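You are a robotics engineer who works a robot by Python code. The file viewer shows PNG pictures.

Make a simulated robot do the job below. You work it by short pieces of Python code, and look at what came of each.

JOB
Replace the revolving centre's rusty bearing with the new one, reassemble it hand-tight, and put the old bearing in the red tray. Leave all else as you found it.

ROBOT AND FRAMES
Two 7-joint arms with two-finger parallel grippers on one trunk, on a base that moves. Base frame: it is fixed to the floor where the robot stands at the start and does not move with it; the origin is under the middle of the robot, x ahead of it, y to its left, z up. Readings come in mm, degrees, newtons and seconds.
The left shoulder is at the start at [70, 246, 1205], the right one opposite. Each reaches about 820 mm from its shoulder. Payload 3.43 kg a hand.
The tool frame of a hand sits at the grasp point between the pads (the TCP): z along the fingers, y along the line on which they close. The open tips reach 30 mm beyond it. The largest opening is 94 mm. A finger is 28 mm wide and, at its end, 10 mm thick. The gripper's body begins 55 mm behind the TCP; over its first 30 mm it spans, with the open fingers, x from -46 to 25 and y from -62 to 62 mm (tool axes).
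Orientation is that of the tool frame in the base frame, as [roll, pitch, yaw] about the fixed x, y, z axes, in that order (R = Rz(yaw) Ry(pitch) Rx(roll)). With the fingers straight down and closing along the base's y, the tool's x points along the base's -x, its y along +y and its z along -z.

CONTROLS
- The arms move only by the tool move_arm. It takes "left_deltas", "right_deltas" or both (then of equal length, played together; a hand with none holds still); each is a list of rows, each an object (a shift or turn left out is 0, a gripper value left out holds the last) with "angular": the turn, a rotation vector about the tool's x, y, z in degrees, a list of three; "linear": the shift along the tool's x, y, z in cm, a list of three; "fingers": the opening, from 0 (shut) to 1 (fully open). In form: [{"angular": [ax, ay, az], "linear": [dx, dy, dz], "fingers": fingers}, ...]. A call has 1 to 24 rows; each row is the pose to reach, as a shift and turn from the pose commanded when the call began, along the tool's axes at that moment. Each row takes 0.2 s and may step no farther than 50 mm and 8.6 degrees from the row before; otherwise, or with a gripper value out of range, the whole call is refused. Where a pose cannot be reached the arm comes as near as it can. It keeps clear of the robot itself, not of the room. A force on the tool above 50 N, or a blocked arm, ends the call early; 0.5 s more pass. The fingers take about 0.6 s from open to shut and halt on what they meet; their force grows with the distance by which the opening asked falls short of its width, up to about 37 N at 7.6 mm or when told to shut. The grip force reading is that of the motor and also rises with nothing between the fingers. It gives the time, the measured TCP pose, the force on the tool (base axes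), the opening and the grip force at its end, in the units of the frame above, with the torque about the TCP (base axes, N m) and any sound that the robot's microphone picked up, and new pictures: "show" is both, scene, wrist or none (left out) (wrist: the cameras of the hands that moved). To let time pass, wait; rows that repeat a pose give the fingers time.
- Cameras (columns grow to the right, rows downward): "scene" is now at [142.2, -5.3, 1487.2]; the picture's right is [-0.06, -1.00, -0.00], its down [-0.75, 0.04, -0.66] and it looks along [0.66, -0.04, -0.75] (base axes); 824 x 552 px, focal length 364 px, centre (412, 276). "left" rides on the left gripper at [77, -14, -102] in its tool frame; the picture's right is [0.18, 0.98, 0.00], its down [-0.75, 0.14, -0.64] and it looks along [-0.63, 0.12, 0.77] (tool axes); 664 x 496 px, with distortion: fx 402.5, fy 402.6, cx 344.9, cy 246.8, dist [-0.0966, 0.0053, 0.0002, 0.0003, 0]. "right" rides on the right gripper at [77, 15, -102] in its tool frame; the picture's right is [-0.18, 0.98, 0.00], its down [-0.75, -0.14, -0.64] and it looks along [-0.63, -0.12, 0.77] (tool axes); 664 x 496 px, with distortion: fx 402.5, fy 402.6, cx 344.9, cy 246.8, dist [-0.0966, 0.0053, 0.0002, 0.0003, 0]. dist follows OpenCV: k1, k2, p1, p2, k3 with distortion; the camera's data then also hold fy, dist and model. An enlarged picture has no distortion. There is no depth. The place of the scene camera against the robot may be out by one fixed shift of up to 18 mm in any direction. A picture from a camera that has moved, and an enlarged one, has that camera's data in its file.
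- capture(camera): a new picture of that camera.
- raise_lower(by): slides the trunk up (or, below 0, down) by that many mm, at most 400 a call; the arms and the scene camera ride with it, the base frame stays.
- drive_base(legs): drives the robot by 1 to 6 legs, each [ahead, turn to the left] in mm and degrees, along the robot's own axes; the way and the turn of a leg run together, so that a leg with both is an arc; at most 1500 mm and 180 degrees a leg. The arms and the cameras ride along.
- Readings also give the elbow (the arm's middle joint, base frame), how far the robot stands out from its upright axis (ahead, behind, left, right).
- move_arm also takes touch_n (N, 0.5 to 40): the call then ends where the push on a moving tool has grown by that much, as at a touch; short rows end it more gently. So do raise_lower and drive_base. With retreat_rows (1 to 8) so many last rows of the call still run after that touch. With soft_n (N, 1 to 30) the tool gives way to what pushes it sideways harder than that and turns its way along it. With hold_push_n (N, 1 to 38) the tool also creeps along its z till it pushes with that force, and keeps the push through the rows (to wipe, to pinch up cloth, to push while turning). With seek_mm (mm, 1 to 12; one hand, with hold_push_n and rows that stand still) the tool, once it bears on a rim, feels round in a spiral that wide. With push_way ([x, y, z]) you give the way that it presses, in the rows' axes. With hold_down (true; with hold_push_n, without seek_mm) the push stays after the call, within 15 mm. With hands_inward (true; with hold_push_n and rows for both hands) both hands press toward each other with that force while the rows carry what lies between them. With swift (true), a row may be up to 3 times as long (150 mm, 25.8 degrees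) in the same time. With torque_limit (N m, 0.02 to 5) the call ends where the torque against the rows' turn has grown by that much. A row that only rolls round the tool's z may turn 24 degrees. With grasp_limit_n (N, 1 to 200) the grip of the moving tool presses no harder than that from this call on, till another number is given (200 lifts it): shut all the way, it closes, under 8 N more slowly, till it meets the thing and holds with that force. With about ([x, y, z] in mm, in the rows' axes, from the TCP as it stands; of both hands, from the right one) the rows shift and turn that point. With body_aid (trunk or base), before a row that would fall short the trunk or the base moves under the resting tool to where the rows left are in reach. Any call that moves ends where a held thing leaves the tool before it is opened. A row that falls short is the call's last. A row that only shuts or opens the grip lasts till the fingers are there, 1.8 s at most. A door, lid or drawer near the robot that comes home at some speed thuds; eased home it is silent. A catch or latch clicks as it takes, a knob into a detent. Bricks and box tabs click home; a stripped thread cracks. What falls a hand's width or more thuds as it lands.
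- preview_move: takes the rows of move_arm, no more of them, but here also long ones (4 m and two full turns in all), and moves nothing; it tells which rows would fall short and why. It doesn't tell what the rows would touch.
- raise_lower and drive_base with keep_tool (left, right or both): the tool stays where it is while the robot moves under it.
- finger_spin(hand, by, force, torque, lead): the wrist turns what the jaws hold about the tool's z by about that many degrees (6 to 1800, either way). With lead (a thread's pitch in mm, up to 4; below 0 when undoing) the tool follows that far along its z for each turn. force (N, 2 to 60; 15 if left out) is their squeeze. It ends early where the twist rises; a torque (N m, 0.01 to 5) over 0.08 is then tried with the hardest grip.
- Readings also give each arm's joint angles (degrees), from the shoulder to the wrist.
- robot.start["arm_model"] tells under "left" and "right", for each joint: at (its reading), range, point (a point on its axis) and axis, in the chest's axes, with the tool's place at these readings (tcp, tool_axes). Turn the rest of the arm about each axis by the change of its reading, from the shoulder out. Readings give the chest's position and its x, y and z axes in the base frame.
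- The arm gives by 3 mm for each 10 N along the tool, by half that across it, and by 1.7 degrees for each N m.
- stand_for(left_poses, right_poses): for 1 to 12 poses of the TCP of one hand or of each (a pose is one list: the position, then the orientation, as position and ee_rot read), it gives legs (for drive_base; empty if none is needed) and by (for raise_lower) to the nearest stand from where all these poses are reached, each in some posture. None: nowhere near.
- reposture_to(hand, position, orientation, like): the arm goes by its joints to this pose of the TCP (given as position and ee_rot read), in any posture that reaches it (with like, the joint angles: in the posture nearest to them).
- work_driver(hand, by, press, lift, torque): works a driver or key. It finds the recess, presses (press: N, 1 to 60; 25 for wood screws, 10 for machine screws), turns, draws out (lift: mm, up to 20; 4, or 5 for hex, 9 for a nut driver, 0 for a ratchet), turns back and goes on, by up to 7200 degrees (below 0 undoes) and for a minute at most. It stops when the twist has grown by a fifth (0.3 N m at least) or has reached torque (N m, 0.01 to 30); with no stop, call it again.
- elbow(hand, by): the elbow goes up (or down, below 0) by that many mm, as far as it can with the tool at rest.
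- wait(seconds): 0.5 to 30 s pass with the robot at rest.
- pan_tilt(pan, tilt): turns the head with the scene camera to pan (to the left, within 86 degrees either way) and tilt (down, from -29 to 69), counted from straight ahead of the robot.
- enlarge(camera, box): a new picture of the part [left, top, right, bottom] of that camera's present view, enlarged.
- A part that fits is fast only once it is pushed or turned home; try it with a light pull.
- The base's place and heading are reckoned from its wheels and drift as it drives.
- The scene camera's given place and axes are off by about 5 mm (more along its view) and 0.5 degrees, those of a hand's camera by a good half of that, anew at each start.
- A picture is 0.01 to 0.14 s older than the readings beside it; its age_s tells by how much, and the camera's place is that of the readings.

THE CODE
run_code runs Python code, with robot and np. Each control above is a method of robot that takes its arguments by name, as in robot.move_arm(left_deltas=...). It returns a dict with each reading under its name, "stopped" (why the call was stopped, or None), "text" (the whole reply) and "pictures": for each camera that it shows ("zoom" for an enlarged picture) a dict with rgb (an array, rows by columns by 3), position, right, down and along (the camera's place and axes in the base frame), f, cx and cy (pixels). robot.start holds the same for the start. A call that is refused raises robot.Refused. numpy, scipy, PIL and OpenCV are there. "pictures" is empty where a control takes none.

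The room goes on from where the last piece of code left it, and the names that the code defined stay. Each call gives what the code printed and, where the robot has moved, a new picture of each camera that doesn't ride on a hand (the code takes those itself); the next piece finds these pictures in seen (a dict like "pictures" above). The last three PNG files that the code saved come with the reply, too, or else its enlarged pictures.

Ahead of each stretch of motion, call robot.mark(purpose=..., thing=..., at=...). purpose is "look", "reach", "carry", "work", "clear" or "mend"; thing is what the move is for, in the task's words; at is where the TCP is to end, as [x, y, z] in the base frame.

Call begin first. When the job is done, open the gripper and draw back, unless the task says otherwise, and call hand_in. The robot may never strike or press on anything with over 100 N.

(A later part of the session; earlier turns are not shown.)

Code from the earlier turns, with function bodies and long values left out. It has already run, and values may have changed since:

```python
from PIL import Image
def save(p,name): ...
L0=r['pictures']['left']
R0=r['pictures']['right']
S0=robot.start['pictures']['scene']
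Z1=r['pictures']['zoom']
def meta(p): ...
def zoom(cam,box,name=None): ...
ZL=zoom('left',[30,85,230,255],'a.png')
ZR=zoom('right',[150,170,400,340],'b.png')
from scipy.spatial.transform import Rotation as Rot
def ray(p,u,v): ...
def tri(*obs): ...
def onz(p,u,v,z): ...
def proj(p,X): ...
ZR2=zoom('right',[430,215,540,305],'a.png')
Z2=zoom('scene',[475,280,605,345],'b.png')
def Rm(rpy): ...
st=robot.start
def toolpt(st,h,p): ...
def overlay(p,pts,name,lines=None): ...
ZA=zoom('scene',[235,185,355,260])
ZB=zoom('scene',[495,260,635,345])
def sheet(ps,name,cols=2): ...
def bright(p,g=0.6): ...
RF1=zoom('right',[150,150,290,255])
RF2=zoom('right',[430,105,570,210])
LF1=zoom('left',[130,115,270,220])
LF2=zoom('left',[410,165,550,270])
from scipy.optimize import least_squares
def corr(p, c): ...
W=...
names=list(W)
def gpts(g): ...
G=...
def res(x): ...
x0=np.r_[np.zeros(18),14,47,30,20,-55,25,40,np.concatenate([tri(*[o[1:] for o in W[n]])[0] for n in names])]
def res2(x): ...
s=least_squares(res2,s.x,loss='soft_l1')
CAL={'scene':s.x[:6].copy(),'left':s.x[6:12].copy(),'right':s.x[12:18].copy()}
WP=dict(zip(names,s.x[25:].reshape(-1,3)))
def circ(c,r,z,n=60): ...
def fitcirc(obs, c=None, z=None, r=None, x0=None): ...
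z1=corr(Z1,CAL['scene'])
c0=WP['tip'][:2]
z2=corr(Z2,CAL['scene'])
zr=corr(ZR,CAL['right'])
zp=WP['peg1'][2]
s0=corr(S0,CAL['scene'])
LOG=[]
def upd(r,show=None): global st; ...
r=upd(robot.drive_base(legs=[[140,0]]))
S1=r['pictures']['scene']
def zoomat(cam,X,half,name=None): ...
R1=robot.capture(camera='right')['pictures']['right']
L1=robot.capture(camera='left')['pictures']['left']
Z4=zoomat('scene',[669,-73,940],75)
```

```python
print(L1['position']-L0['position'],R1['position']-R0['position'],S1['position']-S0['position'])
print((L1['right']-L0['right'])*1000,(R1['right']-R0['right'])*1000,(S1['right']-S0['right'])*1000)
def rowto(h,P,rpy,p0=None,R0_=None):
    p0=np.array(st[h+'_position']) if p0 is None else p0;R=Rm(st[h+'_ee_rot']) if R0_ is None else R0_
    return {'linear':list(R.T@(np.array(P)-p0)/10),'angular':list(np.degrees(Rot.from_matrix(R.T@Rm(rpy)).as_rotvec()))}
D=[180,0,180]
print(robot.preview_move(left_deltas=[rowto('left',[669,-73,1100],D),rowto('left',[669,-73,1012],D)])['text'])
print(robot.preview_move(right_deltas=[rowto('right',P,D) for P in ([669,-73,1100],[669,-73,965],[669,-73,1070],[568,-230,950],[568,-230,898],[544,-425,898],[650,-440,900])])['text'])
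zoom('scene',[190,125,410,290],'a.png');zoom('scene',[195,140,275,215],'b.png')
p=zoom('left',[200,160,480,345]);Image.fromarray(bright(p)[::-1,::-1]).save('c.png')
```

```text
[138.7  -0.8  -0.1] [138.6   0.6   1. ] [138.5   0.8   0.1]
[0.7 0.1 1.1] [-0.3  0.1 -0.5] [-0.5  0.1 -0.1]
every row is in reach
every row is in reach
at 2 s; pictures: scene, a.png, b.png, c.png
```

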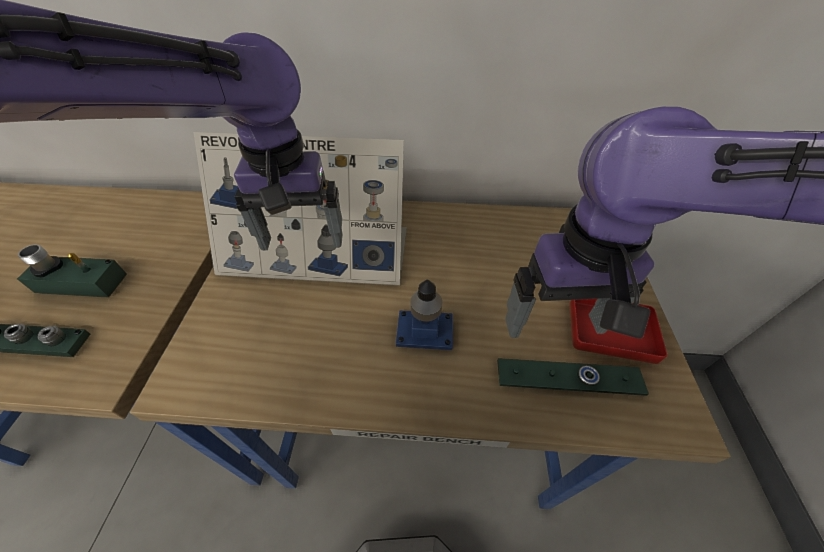

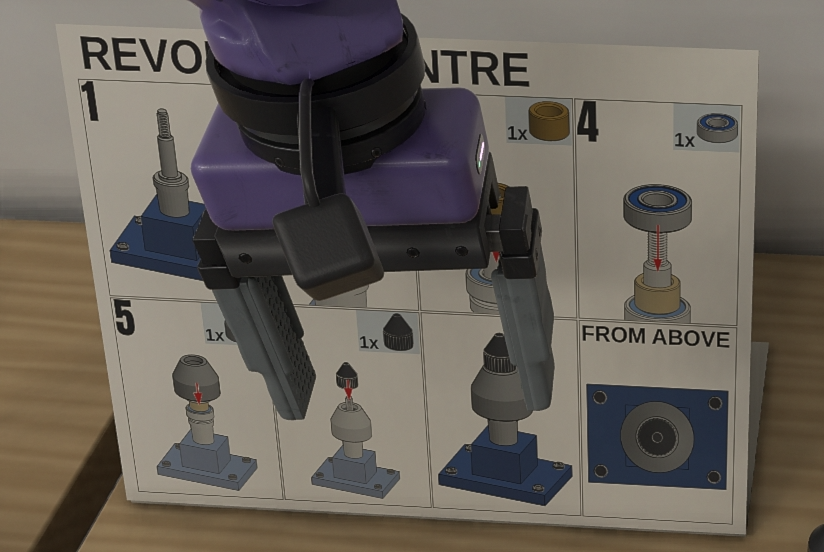

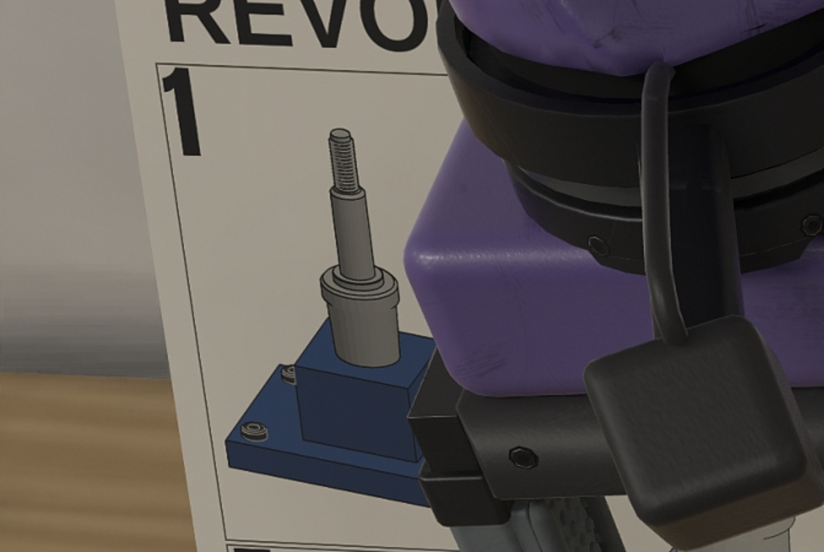

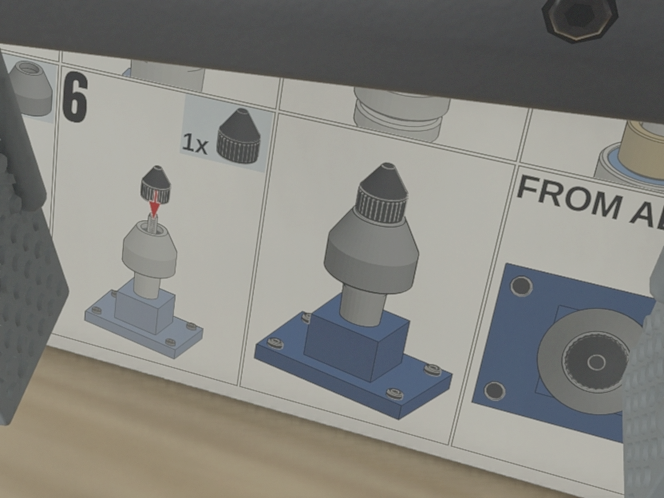

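```python
CMD={'left':[np.array([670.6,114.9,1143.7]),Rm([179.95,0.05,180])],'right':[np.array([507.9,-210.8,1142.6]),Rm([179.85,0.1,-179.85])]}
FING={'left':94.,'right':94.}
RD=Rm([180,0,180])
def pathpts(P0,wps,rad=30):
    pts=[np.array(P0,float)]+[np.array(w,float) for w in wps];out=[pts[0]]
    rads=rad if isinstance(rad,(list,tuple)) else [rad]*len(pts)
    for i in range(1,len(pts)-1):
        a,b,c=pts[i-1],pts[i],pts[i+1];la,lc=np.linalg.norm(b-a),np.linalg.norm(c-b)
        ra=min(rads[i-1],la*(1 if i==1 else .5));rc=min(rads[i-1],lc*(1 if i==len(pts)-2 else .5))
        p,q=b+(a-b)*ra/la,b+(c-b)*rc/lc
        for t in np.linspace(0,1,12): out.append((1-t)**2*p+2*t*(1-t)*b+t*t*q)
    out.append(pts[-1]);out=np.array(out)
    s=np.r_[0,np.cumsum(np.linalg.norm(np.diff(out,axis=0),axis=1))]
    return out,s
def plan(h,wps,R1=None,f=None,n=None,v=150,rad=30,frange=(0,1),rrange=(0,1),hold=0,lin=False):
    P0,R0_=CMD[h];out,s=pathpts(P0,wps,rad);R1=R0_ if R1 is None else R1
    rv=np.degrees(Rot.from_matrix(R0_.T@R1).as_rotvec())
    if n is None: n=int(min(24-hold,max(2,np.ceil(s[-1]/(v*.2))+1,np.ceil(np.linalg.norm(rv)/5))))
    rows=[]
    for i in range(1,n+1):
        t=i/n;e=t if lin else 0.35*t+0.65*(3*t*t-2*t**3)
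        P=np.array([np.interp(e*s[-1],s,out[:,k]) for k in range(3)])
        er=np.clip((e-rrange[0])/(rrange[1]-rrange[0]),0,1)
        row={'linear':[float(a) for a in R0_.T@(P-P0)/10],'angular':[float(a) for a in rv*er]}
        if f is not None:
            ef=np.clip((e-frange[0])/(frange[1]-frange[0]),0,1)
            if ef>0: row['fingers']=float(np.clip((FING[h]+(f-FING[h])*ef)/94,0,1))
        rows.append(row)
    rows+=[dict(rows[-1]) for _ in range(hold)]
    return rows,[out[-1],R1]
def go(h,wps,R1=None,f=None,n=None,v=150,rad=30,frange=(0,1),rrange=(0,1),hold=0,lin=False,**kw):
    rows,end=plan(h,wps,R1,f,n,v,rad,frange,rrange,hold,lin)
    r=upd(robot.move_arm(**{h+'_deltas':rows},**kw),h)
    CMD[h]=end
    if f is not None: FING[h]=f
    if r['stopped'] or 'hold_push_n' in kw or 'soft_n' in kw: sync(h)
    else: print('   meas-cmd',np.array(r[h+'_position'])-end[0])
    return r
def sync(h): CMD[h]=[np.array(st[h+'_position'],float),Rm(st[h+'_ee_rot'])]
def grip(h,f,n=1,**kw):
    r=upd(robot.move_arm(**{h+'_deltas':[{'fingers':f/94}]*n},**kw),h);FING[h]=r[h+'_opening'];return r
robot.mark(purpose='reach',thing="revolving centre's point nut",at=[669,-73,1013])
r=go('left',[[669,-72.7,1095],[669,-72.7,1052]],RD,f=50,rad=45)
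ZL3=zoomat('left',[669,-73,995],110);st2=st
zl=corr(ZL3,CAL['left'])
overlay(dict(zl,rgb=bright(zl)),[WP['tip']],'a.png',[circ(c0,15.2,999.7),circ(c0,15.2,980.6),circ(c0,28.9,958.2)])
zoom('scene',[190,125,410,290],'b.png')
```

```text
left [669.2, -73.2, 1051.6] [179.8, 0.2, -179.9] F [0.6, -0.2, 0.2] T [-0.02, -0.02, 0.05] open 50.1 grip 0.1 t 4.4
   meas-cmd [ 0.2 -0.5 -0.4]
at 4 s; pictures: scene, a.png, b.png
```

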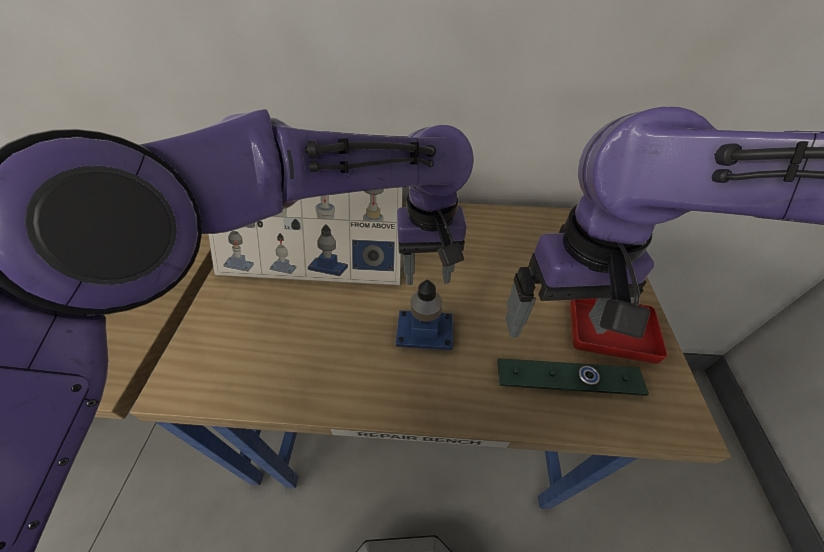

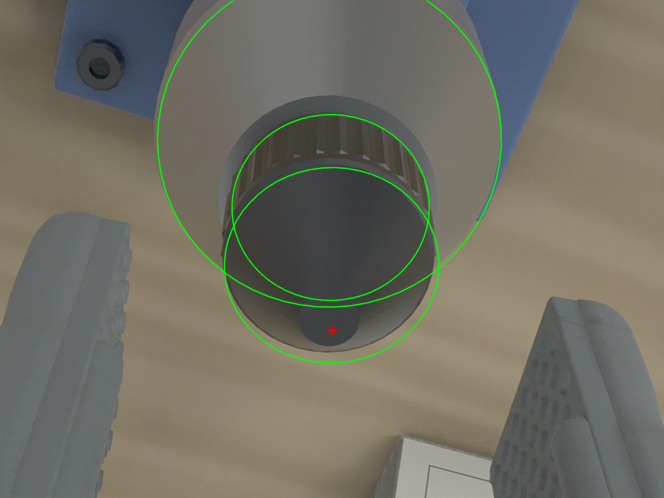

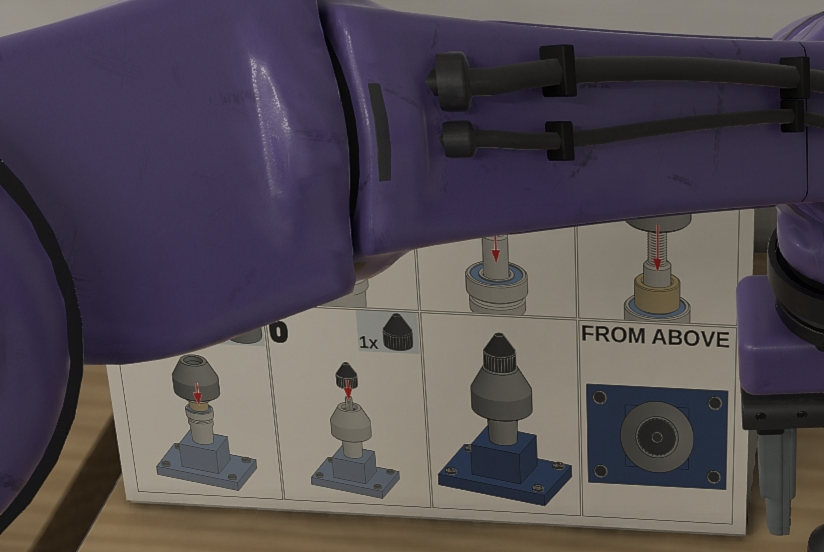

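```python
r=go('left',[[668.2,-72.8,1013]],RD,f=39,v=80)
r=grip('left',0,grasp_limit_n=20)
ZL4=zoomat('left',[669,-73,995],130)
zl=corr(ZL4,CAL['left'])
overlay(dict(zl,rgb=bright(zl)),[WP['tip']],'a.png',[circ(c0,15.2,999.7),circ(c0,15.2,980.6),circ(c0,28.9,958.2)])
Z5=zoomat('scene',[669,-73,980],70,'b.png')
print(r['text'])
```

```text
left [667.5, -73.3, 1012.6] [179.9, 0.1, -179.9] F [-0.8, 0.5, -0.4] T [-0.01, 0.02, 0.0] open 37.9 grip 0.1 t 5.9
   meas-cmd [-0.7 -0.5 -0.4]
left [668.9, -72.6, 1013.6] [179.9, 0.1, -179.9] F [-0.4, 3.5, 0.2] T [0.19, -0.02, -0.05] open 29.6 grip 17.7 t 6.7
time_s: 6.7
left_position: [668.9, -72.6, 1013.6]
left_ee_rot: [179.9, 0.1, -179.9]
left_force: [-0.4, 3.5, 0.2]
left_mean force: [-0.1, 1.55, 0.25]
left_wrist_torque: [0.19, -0.02, -0.05]
left_opening: 29.6
left_gripper_force: 17.7
left_joint angles: [122.5, -15.8, 39.4, 65.1, -7.7, -74.1, 69.5]
left_elbow: [453.7, 150.2, 1334.8]
right_position: [509.5, -209.9, 1142.4]
right_ee_rot: [179.9, 0.1, -179.8]
right_force: [0.3, -0.4, 0.7]
right_mean force: [-0.14, 0.07, 0.18]
right_wrist_torque: [-0.02, -0.01, 0.01]
right_opening: 93.9
right_gripper_force: 0.0
right_joint angles: [169.6, 44.4, 29.2, 128.7, -21.2, -86.0, 73.0]
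right_elbow: [274.3, -437.4, 1414.1]
left joints allow a turn about the tool's z of: [280.0, -30.0]
trunk travel left (down, up): [-785.0, 55.0]
robot x, y, heading: [140.3, 2.5, 0.1]
stands out: [584.0, 272.0, 314.0, 515.0]
chest position: [139.3, 1.6, 1204.6]
chest axes: [[1.0, -0.0003, -0.0002], [0.0003, 1.0, -0.0002], [0.0002, 0.0002, 1.0]]
head pan, tilt: [-3.3, 48.9]
at 7 s; pictures: scene, a.png, b.png
```

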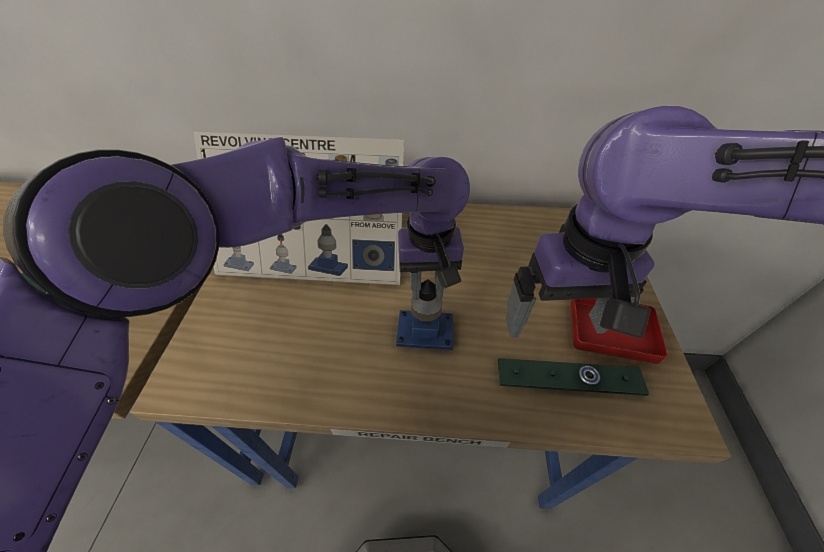

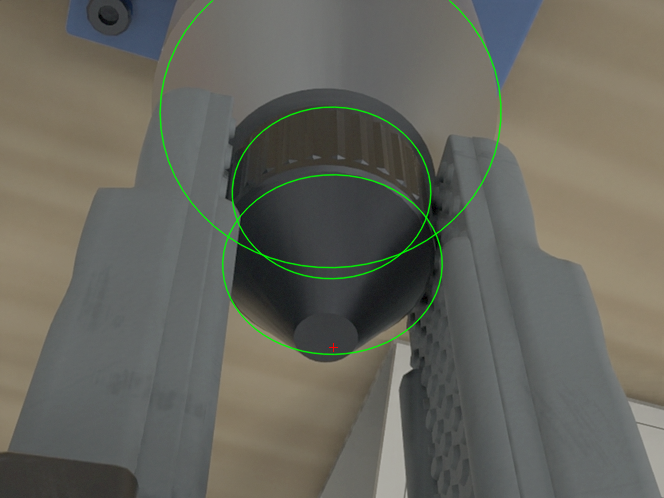

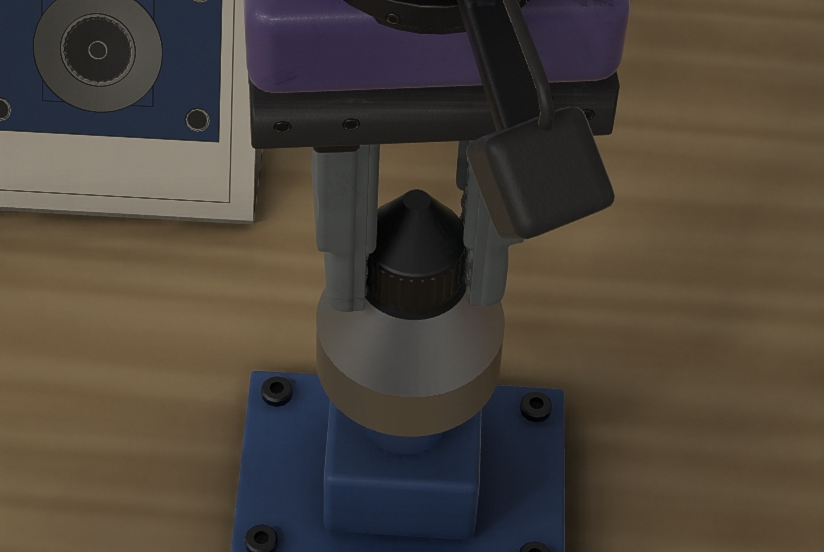

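```python
print(robot.preview_move(left_deltas=[{'angular':[0,0,a]} for a in (-20,-40,-60,-80,-100,-120)])['text'])
print(robot.preview_move(left_deltas=[{'angular':[0,0,a]} for a in (30,60,90,120,150,179)])['text'])
```

```text
left hand would fall short: row 6 (row 6: the arm would meet the robot's body; short by 0.0 mm and 12.0 degrees; another posture of the arm reaches the last pose; with body_aid the robot looks for a place from which the rows are in reach)
every row is in reach
at 7 s; pictures: scene
```

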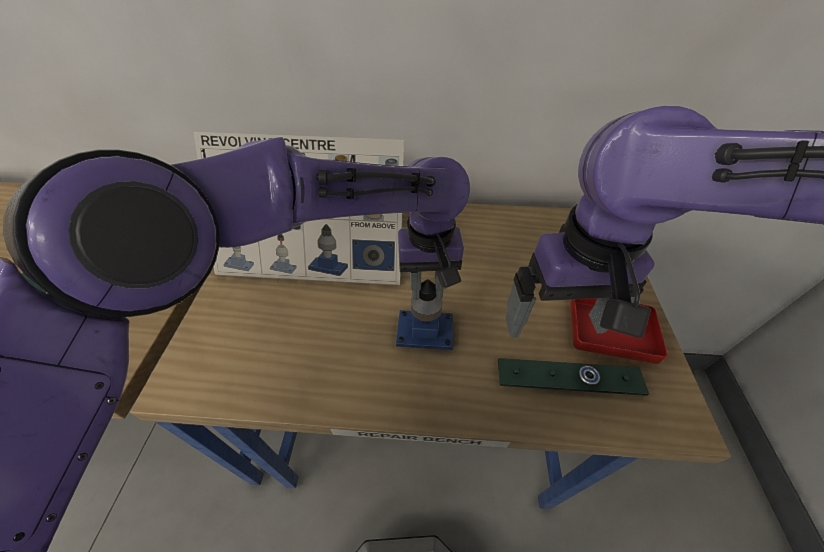

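```python
robot.mark(purpose='work',thing="revolving centre's point nut (unscrew)",at=[668.2,-72.4,1013])
rows=[{'linear':[0,0.04,0],'fingers':0}]+[{'linear':[0,0.04,a/360*0.15],'angular':[0,0,a],'fingers':0} for a in (-3,-10,-20,-28)]
r=upd(robot.move_arm(left_deltas=rows,grasp_limit_n=200,torque_limit=2.0),'left')
print(r['text'])
ZL5=zoomat('left',[669,-73,995],130);Image.fromarray(bright(ZL5)).save('a.png')
Z6=zoomat('scene',[669,-73,980],70,'b.png')
```

```text
left [668.9, -72.5, 1013.7] [179.8, 0.1, -152.2] F [-0.8, -0.1, -0.1] T [0.02, 0.01, -0.05] open 29.2 grip 36.2 t 8.3
time_s: 8.3
left_position: [668.9, -72.5, 1013.7]
left_ee_rot: [179.8, 0.1, -152.2]
left_force: [-0.8, -0.1, -0.1]
left_wrist_torque: [0.02, 0.01, -0.05]
left_opening: 29.2
left_gripper_force: 36.2
left_joint angles: [122.1, -15.5, 39.8, 65.0, -8.4, -74.4, 97.6]
left_elbow: [452.9, 152.2, 1332.0]
right_position: [509.3, -210.2, 1142.4]
right_ee_rot: [179.8, 0.1, -179.8]
right_force: [-0.3, 0.2, -0.7]
right_wrist_torque: [-0.03, -0.03, 0.02]
right_opening: 93.9
right_gripper_force: 0.0
right_joint angles: [169.5, 44.4, 29.1, 128.7, -21.3, -85.9, 73.0]
right_elbow: [275.4, -436.9, 1413.2]
left joints allow a turn about the tool's z of: [310.0, -30.0]
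trunk travel left (down, up): [-785.0, 55.0]
robot x, y, heading: [140.3, 2.5, 0.1]
stands out: [584.0, 272.0, 313.0, 516.0]
chest position: [139.1, 1.4, 1205.3]
chest axes: [[1.0, -0.0005, 0.0], [0.0005, 1.0, 0.0], [0.0, 0.0, 1.0]]
head pan, tilt: [-3.3, 48.9]
at 8 s; pictures: scene, a.png, b.png
```

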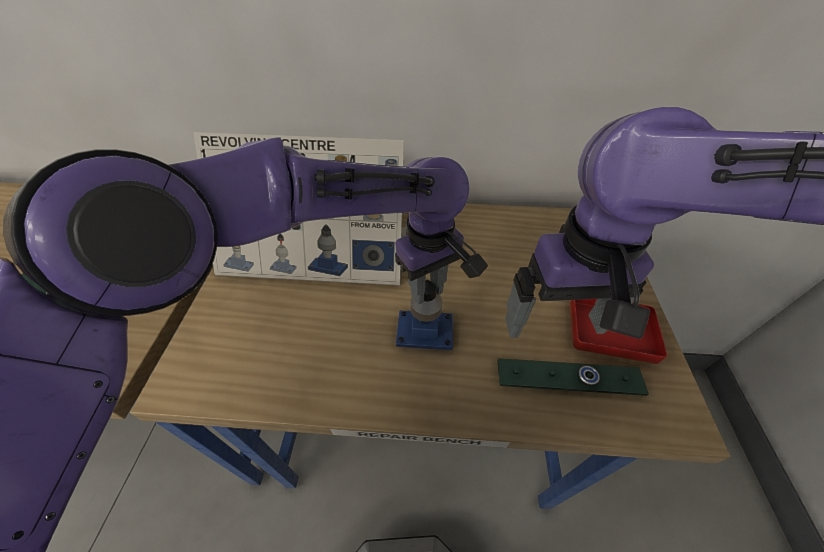

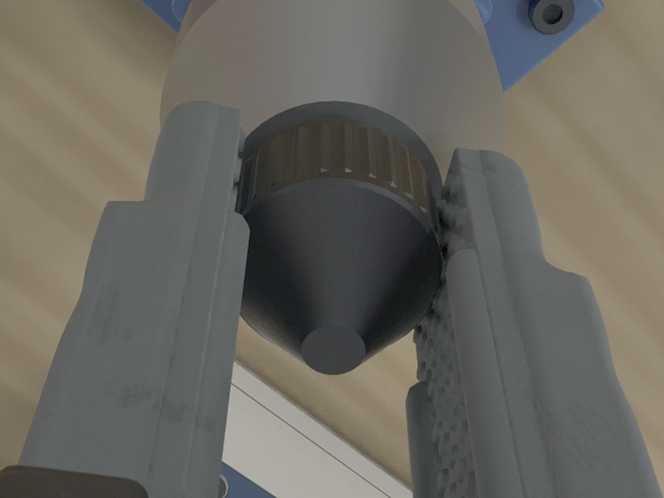

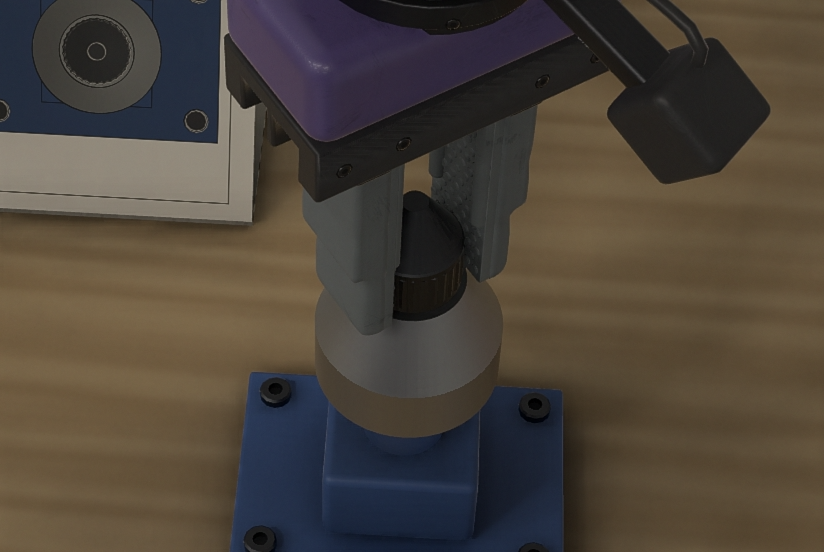

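```python
r=upd(robot.finger_spin(hand='left',by=-1800,force=15,torque=0.6,lead=-1.5),'left')
print(r['text'])
ZL6=zoomat('left',toolpt(st,'left',[0,0,18]),130);Image.fromarray(bright(ZL6)).save('a.png')
Z6=zoomat('scene',[669,-73,980],70,'b.png')
```

```text
left [667.7, -71.0, 1019.1] [-179.7, 0.2, 7.6] F [0.2, 0.2, -0.1] T [0.01, -0.03, 0.02] open 45.4 grip 0.0 t 67.4
time_s: 67.4
left_position: [667.7, -71.0, 1019.1]
left_ee_rot: [-179.7, 0.2, 7.6]
left_force: [0.2, 0.2, -0.1]
left_mean force: [-0.13, 0.17, -1.8]
left_wrist_torque: [0.01, -0.03, 0.02]
left_opening: 45.4
left_gripper_force: 0.0
left_joint angles: [88.4, 0.0, 93.2, 64.9, -55.5, -113.1, -70.4]
left_elbow: [500.1, 215.7, 1197.1]
right_position: [509.6, -210.3, 1142.3]
right_ee_rot: [179.8, 0.1, -179.8]
right_force: [0.1, -1.1, -0.3]
right_mean force: [-0.15, 0.0, 0.03]
right_wrist_torque: [0.01, 0.0, 0.01]
right_opening: 93.9
right_gripper_force: 0.1
right_joint angles: [169.7, 44.4, 29.2, 128.6, -21.1, -86.1, 72.9]
right_elbow: [275.2, -440.8, 1411.6]
trunk travel left (down, up): [-784.0, 56.0]
robot x, y, heading: [140.3, 2.5, 0.1]
stands out: [631.0, 272.0, 309.0, 516.0]
chest position: [139.9, 0.8, 1203.6]
chest axes: [[1.0, -0.0005, -0.0003], [0.0005, 1.0, 0.0001], [0.0003, -0.0001, 1.0]]
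head pan, tilt: [-3.3, 48.9]
fingers rolled: -1060.0
strokes: 7
at 67 s; pictures: scene, a.png, b.png
```

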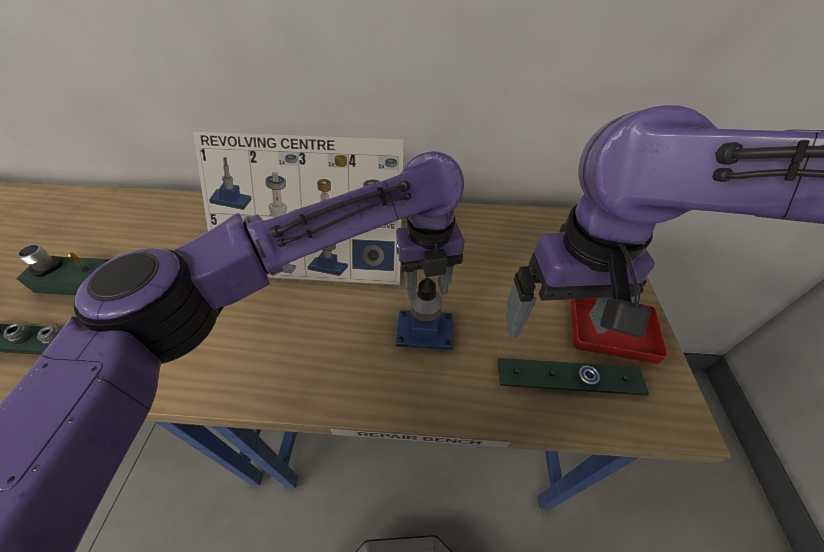

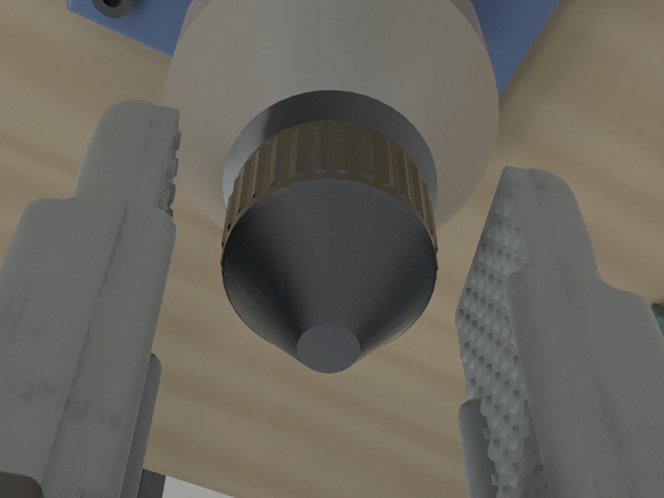

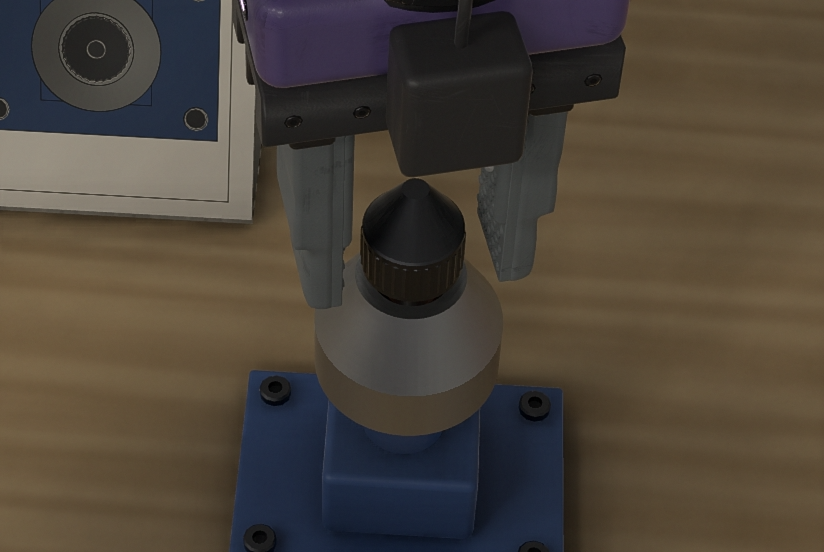

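```python
zoom('scene',[195,130,405,230],'c.png');st3=st
r=upd(robot.finger_spin(hand='left',by=-1800,force=15,torque=0.6,lead=-1.5),'left')
print(r['text'])
ZL7=zoomat('left',toolpt(st,'left',[0,0,18]),130);Image.fromarray(bright(ZL7)).save('a.png')
Z7=zoomat('scene',[669,-73,980],70,'b.png')
```

```text
STOPPED: it has come off its thread and is still held
left [668.0, -73.8, 1025.6] [179.8, -0.2, -102.9] F [0.2, 0.7, -2.0] T [0.0, -0.03, 0.02] open 29.4 grip 14.3 t 95.9
time_s: 95.9
left_position: [668.0, -73.8, 1025.6]
left_ee_rot: [179.8, -0.2, -102.9]
left_force: [0.2, 0.7, -2.0]
left_wrist_torque: [0.0, -0.03, 0.02]
left_opening: 29.4
left_gripper_force: 14.3
left_joint angles: [119.4, -11.0, 47.5, 64.9, -16.2, -79.2, 152.6]
left_elbow: [462.8, 169.8, 1323.1]
right_position: [509.6, -210.4, 1142.3]
right_ee_rot: [179.8, 0.1, -179.8]
right_force: [-0.5, -0.2, 0.2]
right_wrist_torque: [0.0, 0.03, 0.0]
right_opening: 93.9
right_gripper_force: 0.2
right_joint angles: [169.6, 44.4, 29.2, 128.7, -21.3, -86.0, 72.9]
right_elbow: [273.5, -439.1, 1415.3]
trunk travel left (down, up): [-785.0, 55.0]
robot x, y, heading: [140.3, 2.5, 0.1]
stands out: [585.0, 272.0, 310.0, 516.0]
chest position: [139.9, 0.4, 1204.0]
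chest axes: [[1.0, -0.0005, -0.0003], [0.0005, 1.0, 0.0002], [0.0003, -0.0002, 1.0]]
head pan, tilt: [-3.3, 48.9]
fingers rolled: -611.0
strokes: 4
stopped: it has come off its thread and is still held
at 96 s; pictures: scene, c.png, a.png, b.png
```

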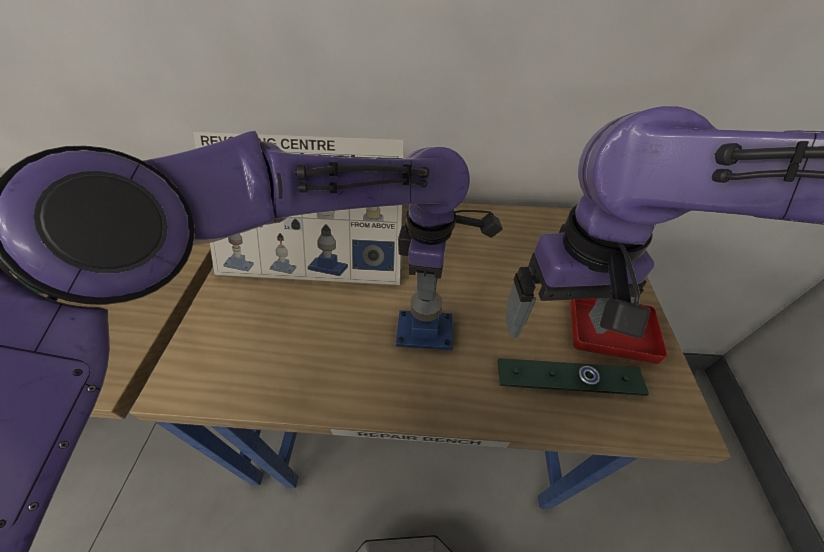

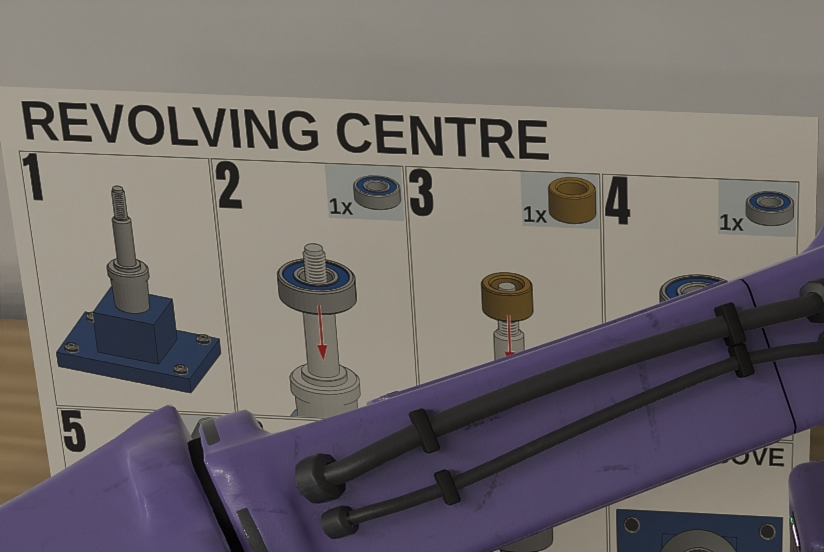

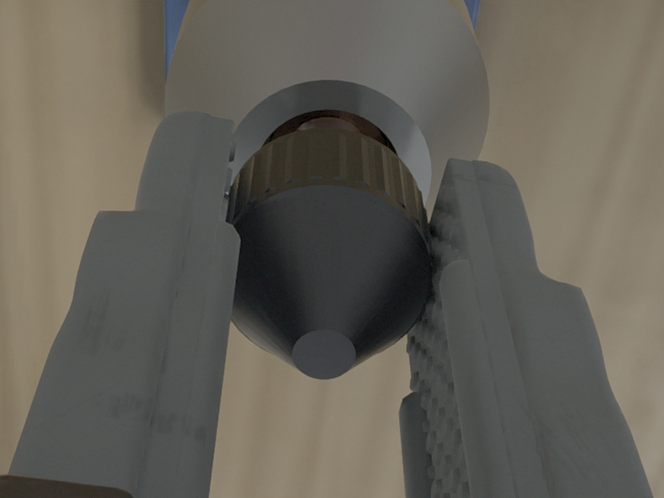

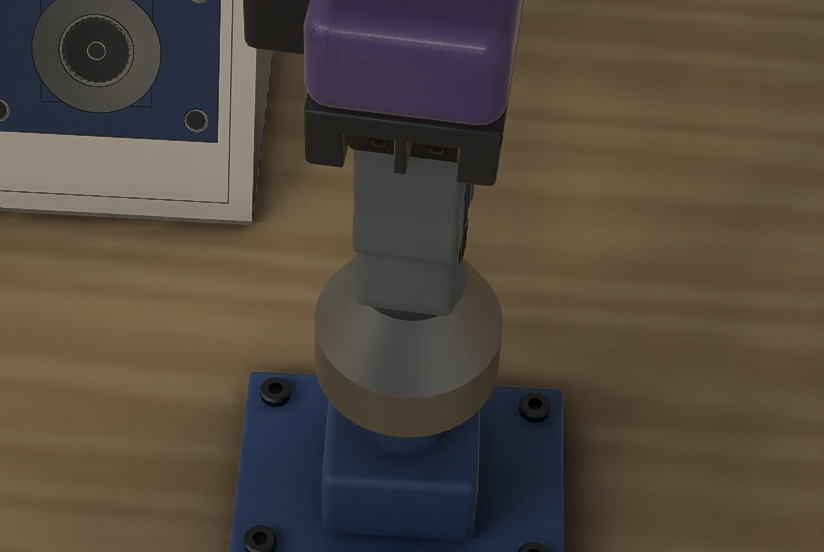

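```python
sync('left');FING['left']=29.4
NUTPOSE=[CMD['left'][0].copy(),CMD['left'][1].copy()];st_nut=st
def timed(P0,wps,vs,rad=30,acc=500):
    out,s=pathpts(P0,wps,rad);ss=np.linspace(0,s[-1],400)
    Q=np.c_[[np.interp(ss,s,out[:,k]) for k in range(3)]].T
    pts=[np.array(P0,float)]+[np.array(w,float) for w in wps]
    L=np.r_[0,np.cumsum([np.linalg.norm(b-a) for a,b in zip(pts,pts[1:])])]
    idx=[0]
    for i in range(1,len(pts)-1):
        idx.append(idx[-1]+int(np.argmin(np.linalg.norm(Q[idx[-1]:]-pts[i],axis=1))))
    idx.append(400);v=np.zeros(400)
    for i in range(len(wps)): v[idx[i]:idx[i+1]]=vs[i]
    ds=ss[1];v[0]=v[-1]=8
    for i in range(1,400): v[i]=min(v[i],np.sqrt(v[i-1]**2+2*acc*ds))
    for i in range(398,-1,-1): v[i]=min(v[i],np.sqrt(v[i+1]**2+2*acc*ds))
    t=np.r_[0,np.cumsum(ds/((v[1:]+v[:-1])/2))]
    return Q,ss/ss[-1],t
def plan2(h,wps,vs,R1=None,f=None,rad=30,frange=(0,1),rrange=(0,1),delay=0):
    P0,R0_=CMD[h];Q,e_,t=timed(P0,wps,vs,rad);R1=R0_ if R1 is None else R1
    rv=np.degrees(Rot.from_matrix(R0_.T@R1).as_rotvec());n=max(1,int(np.ceil(t[-1]/.2)));n=min(n,24-delay)
    rows=[{'linear':[0,0,0]} for _ in range(delay)]
    for i in range(1,n+1):
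        tt=t[-1]*i/n;e=np.interp(tt,t,e_);P=np.array([np.interp(tt,t,Q[:,k]) for k in range(3)])
        er=np.clip((e-rrange[0])/(rrange[1]-rrange[0]),0,1)
        row={'linear':[float(a) for a in R0_.T@(P-P0)/10],'angular':[float(a) for a in rv*er]}
        if f is not None:
            ef=np.clip((e-frange[0])/(frange[1]-frange[0]),0,1)
            if ef>0: row['fingers']=float(np.clip((FING[h]+(f-FING[h])*ef)/94,0,1))
        rows.append(row)
    return dict(h=h,rows=rows,end=[Q[-1],R1],f=f)
def run(*pl,hold=0,**kw):
    n=max(len(p['rows']) for p in pl)+hold
    a={p['h']+'_deltas':p['rows']+[dict(p['rows'][-1]) for _ in range(n-len(p['rows']))] for p in pl}
    r=upd(robot.move_arm(**a,**kw),[p['h'] for p in pl])
    for p in pl:
        h=p['h'];CMD[h]=p['end']
        if p['f'] is not None: FING[h]=p['f']
        print('  ',h,'rows',n,'meas-cmd',np.array(r[h+'_position'])-p['end'][0])
        if r['stopped'] or 'hold_push_n' in kw or 'soft_n' in kw: sync(h)
    return r
P=CMD['left'][0]
robot.mark(purpose='carry',thing="revolving centre's point nut (held aside)",at=[640,160,1085])
r=run(plan2('left',[P+[0,0,50],[640,160,1085]],[45,220],rad=22),
      plan2('right',[[668.4,-72.6,1085],[668.4,-72.6,1045]],[190,120],RD,f=78,rad=35,delay=7))
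ZR8=zoomat('right',[669,-73,975],110);st8=st
zr=corr(ZR8,CAL['right']);c1=np.array([668.4,-72.6])
overlay(dict(zr,rgb=bright(zr)),[],'a.png',[circ(c1,17,980),circ(c1,28.9,938),circ(c1,28.9,958.2)])
Z8=zoomat('scene',[669,-73,970],60,'b.png')
```

```text
left [640.6, 160.5, 1083.8] [179.8, -0.2, -102.9] F [-0.5, -0.4, -0.7] T [-0.01, -0.01, -0.01] open 29.1 grip 35.8 t 99.8
right [669.5, -71.1, 1046.2] [-179.8, -0.1, 180.0] F [0.1, -0.4, 0.0] T [0.03, -0.03, 0.0] open 77.1 grip 0.0 t 99.8
   left rows 16 meas-cmd [ 0.6  0.5 -1.2]
   right rows 16 meas-cmd [1.1 1.5 1.2]
at 100 s; pictures: scene, a.png, b.png
```

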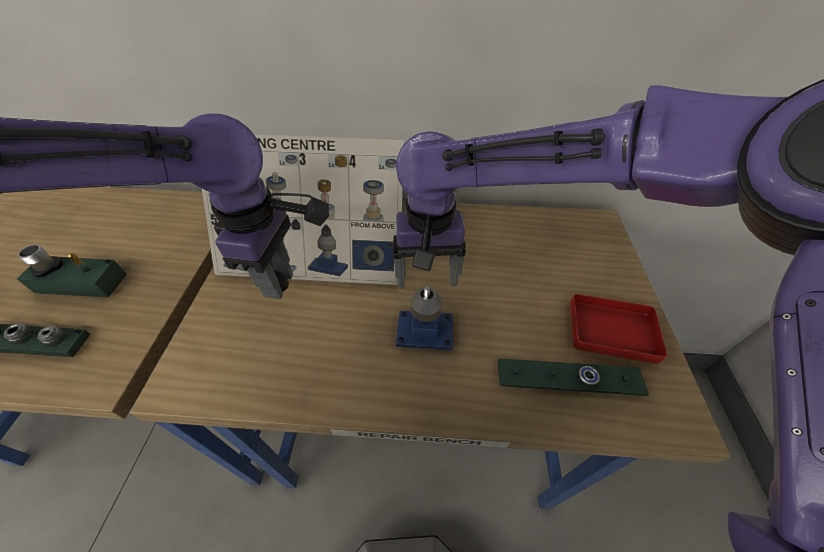

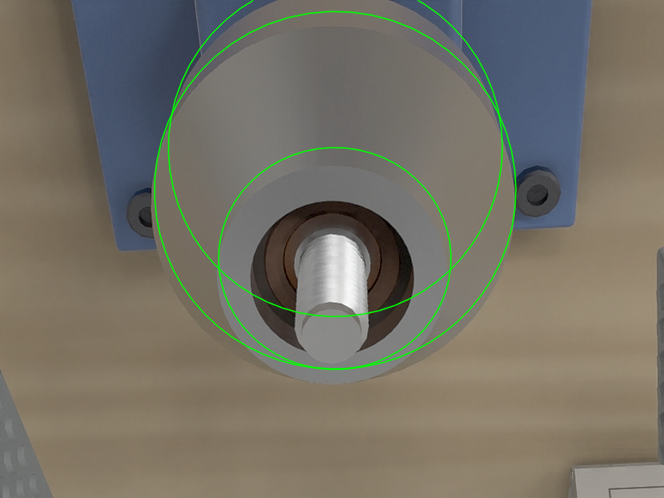

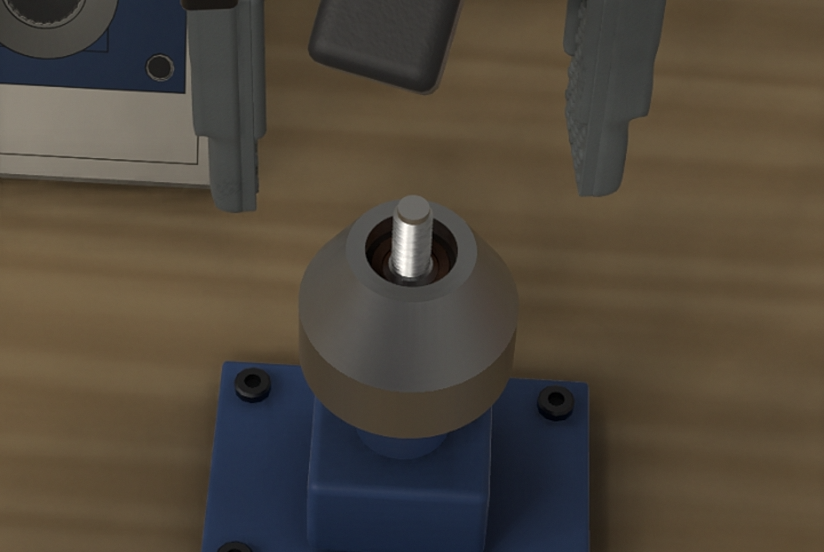

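```python
TC={}
for h,P in (('left',L0),('right',R0)):
    q=corr(P,CAL[h]);R=Rm(robot.start[h+'_ee_rot']);TC[h]={'position':R.T@(q['position']-robot.start[h+'_position']),**{k:R.T@q[k] for k in ('right','down','along')}}
print(TC)
def atcmd(h,p,pose=None):
    P,R=pose or CMD[h];q=dict(p);q['position']=P+R@TC[h]['position']
    for k in ('right','down','along'): q[k]=R@TC[h][k]
    return q
from scipy.ndimage import map_coordinates,gaussian_filter
def edgefit(p,c,r,z,arc=(0,360),w=8,free='xy',sign=0,it=3,sg=1.0):
    im=np.dstack([gaussian_filter(p['rgb'][...,k].astype(float),sg) for k in range(3)]);x=np.array([c[0],c[1],z,r],float)
    for k in range(it):
        pts=[]
        for a in np.radians(np.linspace(arc[0],arc[1],60)):
            d=np.array([np.cos(a),np.sin(a),0]);X=x[:3]+x[3]*d;u=proj(p,X);tg=proj(p,X+[-d[1]*.1,d[0]*.1,0])-u
            nn=np.array([tg[1],-tg[0]])/np.linalg.norm(tg)
            if nn@(proj(p,X+d*.1)-u)<0: nn=-nn
            tt=np.arange(-w,w+.01,.25);q=u+tt[:,None]*nn
            if q.min()<1 or q[:,0].max()>im.shape[1]-2 or q[:,1].max()>im.shape[0]-2: continue
            g=np.gradient(np.array([map_coordinates(im[...,j],[q[:,1],q[:,0]],order=1) for j in range(3)]),axis=1)
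            m=np.linalg.norm(g,axis=0) if sign==0 else sign*g.sum(0)
            pts.append(q[np.argmax(m)])
        rs=[ray(p,*q) for q in pts];ii=['xyzr'.index(ch) for ch in free]
        def f(y):
            xx=x.copy();xx[ii]=y
            return np.array([np.linalg.norm((o+d*(xx[2]-o[2])/d[2])[:2]-xx[:2])-xx[3] for o,d in rs])
        sol=least_squares(f,x[ii],loss='cauchy',f_scale=.15);x[ii]=sol.x;w=max(3,w*.6)
    return x,round(float(np.median(np.abs(sol.fun))),3)
zr=atcmd('right',ZR8)
x,e=fitcirc([(zr,[(332,165),(217,275),(447,275),(332,384)])],z=980,x0=[668,-72,980,17]);print(x,e)
print('top',edgefit(zr,x[:2],x[3],980,free='xyr'))
print('hole',edgefit(zr,x[:2],12,980,free='xyr'))
print('shoulder',edgefit(zr,x[:2],28.9,958.2,free='xyr',arc=(40,320)))
print('stud top',tri((zr,332,336),(corr(Z8,CAL['scene']),414,208)))
for nm,p,pose in (('L3',ZL3,[np.array([669,-72.7,1052]),RD]),('L4',ZL4,[np.array([668.2,-72.4,1013]),RD])):
    print(nm,edgefit(atcmd('left',p,pose),[668,-72.5],17,980,arc=(130,230),w=10),edgefit(atcmd('left',p,pose),[668,-72.5],3.9,1016,w=14,free='xyr'))
overlay(dict(zr,rgb=bright(zr)),[[x[0],x[1],1000]],'a.png',[circ(x,17,980),circ(x,28.9,938),circ(x,28.9,958.2),circ(x,7.5,972)])
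```

```text
{'left': {'position': array([  78.64,  -14.55, -100.77]), 'right': array([0.19, 0.98, 0.  ]), 'down': array([-0.75,  0.14, -0.64]), 'along': array([-0.63,  0.12,  0.77])}, 'right': {'position': array([ 74.43,  13.54, -97.63]), 'right': array([-0.19,  0.98,  0.  ]), 'down': array([-0.75, -0.14, -0.65]), 'along': array([-0.64, -0.12,  0.76])}}
[667.64 -73.14 980.    16.94] 0.07
top (array([667.59, -73.17, 980.  ,  16.93]), 0.033)
hole (array([667.59, -73.18, 980.  ,  12.03]), 0.018)
shoulder (array([667.51, -73.07, 958.2 ,  29.16]), 0.033)
stud top (array([ 664.5,  -72.3, 1003.3]), [0.2, 0.2])
L3 (array([667.63, -72.5 , 980.  ,  17.  ]), 0.02) (array([ 667.66,  -72.27, 1016.  ,    4.39]), 0.29)
L4 (array([669.03, -72.33, 980.  ,  17.  ]), 0.019) (array([ 668.58,  -72.27, 1016.  ,    4.04]), 0.034)
at 100 s; pictures: a.png
```

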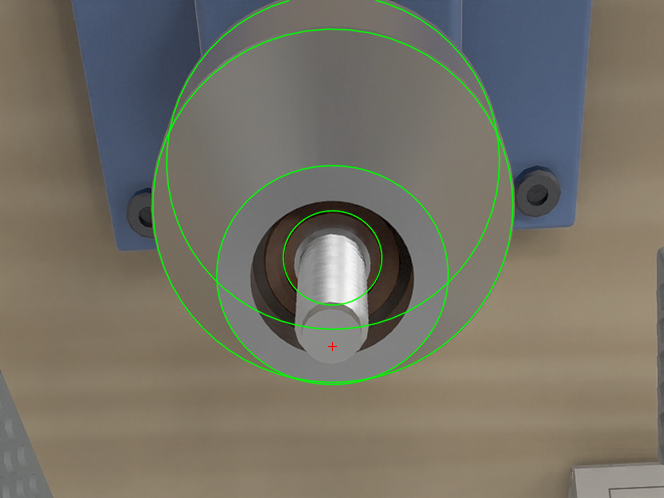

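```python
AX=np.array([667.8,-73.1])
robot.mark(purpose='reach',thing="revolving centre's cone",at=[*AX,971])
r=run(plan2('right',[[*AX,971]],[110],f=70))
ZR9=zoomat('right',[669,-73,970],170)
r=grip('right',0,n=2)
print(r.get('right_mean force'))
ZR10=zoomat('right',[669,-73,970],170)
for p in (ZR9,ZR10):
    zr=atcmd('right',p);print(edgefit(zr,AX,17,980,free='xyz',arc=(60,300),w=14),edgefit(zr,AX,12,980,free='xyz',arc=(60,300),w=10))
overlay(dict(zr,rgb=bright(zr)),[[*AX,998]],'a.png',[circ(AX,17,980),circ(AX,28.9,938),circ(AX,28.9,958.2)])
```

```text
right [669.4, -72.1, 971.3] [-179.8, -0.2, 180.0] F [-0.2, -0.3, -0.2] T [0.01, 0.0, 0.0] open 71.0 grip 0.1 t 101.4
   right rows 5 meas-cmd [1.6 1.  0.3]
right [668.9, -72.1, 971.4] [-179.8, -0.2, 180.0] F [0.7, 0.0, 0.0] T [0.01, 0.01, 0.01] open 57.0 grip 37.1 t 102.1
[0.26, 0.47, 0.05]
(array([666.38, -73.19, 980.69,  17.  ]), 0.04) (array([665.93, -73.14, 981.18,  12.  ]), 0.021)
(array([666.48, -73.32, 981.43,  17.  ]), 0.037) (array([666.15, -73.29, 981.76,  12.  ]), 0.02)
at 102 s; pictures: scene, a.png
```

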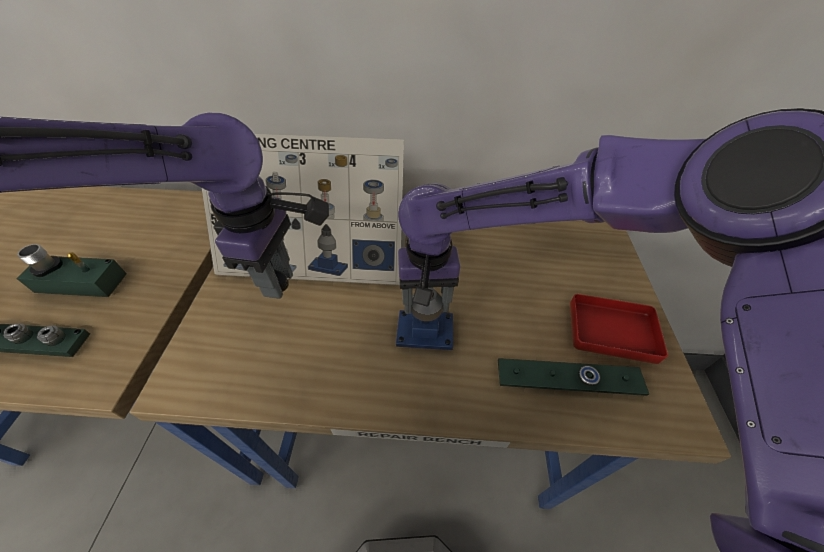

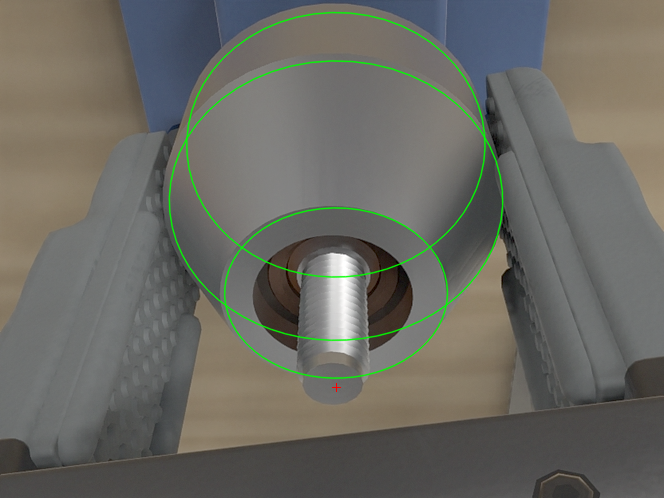

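```python
CONEPOSE=[CMD['right'][0].copy(),CMD['right'][1].copy()]
robot.mark(purpose='carry',thing="revolving centre's cone",at=[568,-231,901])
r=run(plan2('right',[[*AX,1000],[*AX,1046]],[35,70]))
Z11=zoomat('scene',[669,-73,975],60,'a.png')
ZR11=zoomat('right',[669,-73,1000],220);Image.fromarray(bright(ZR11)).save('b.png')
Z12=zoom('scene',[490,285,675,405],'c.png')
```

```text
right [669.3, -72.4, 1045.5] [-179.8, -0.2, 180.0] F [-0.1, -0.1, -4.4] T [-0.05, 0.0, -0.03] open 57.0 grip 37.0 t 104.3
   right rows 8 meas-cmd [ 1.5  0.7 -0.5]
at 104 s; pictures: scene, a.png, b.png, c.png
```

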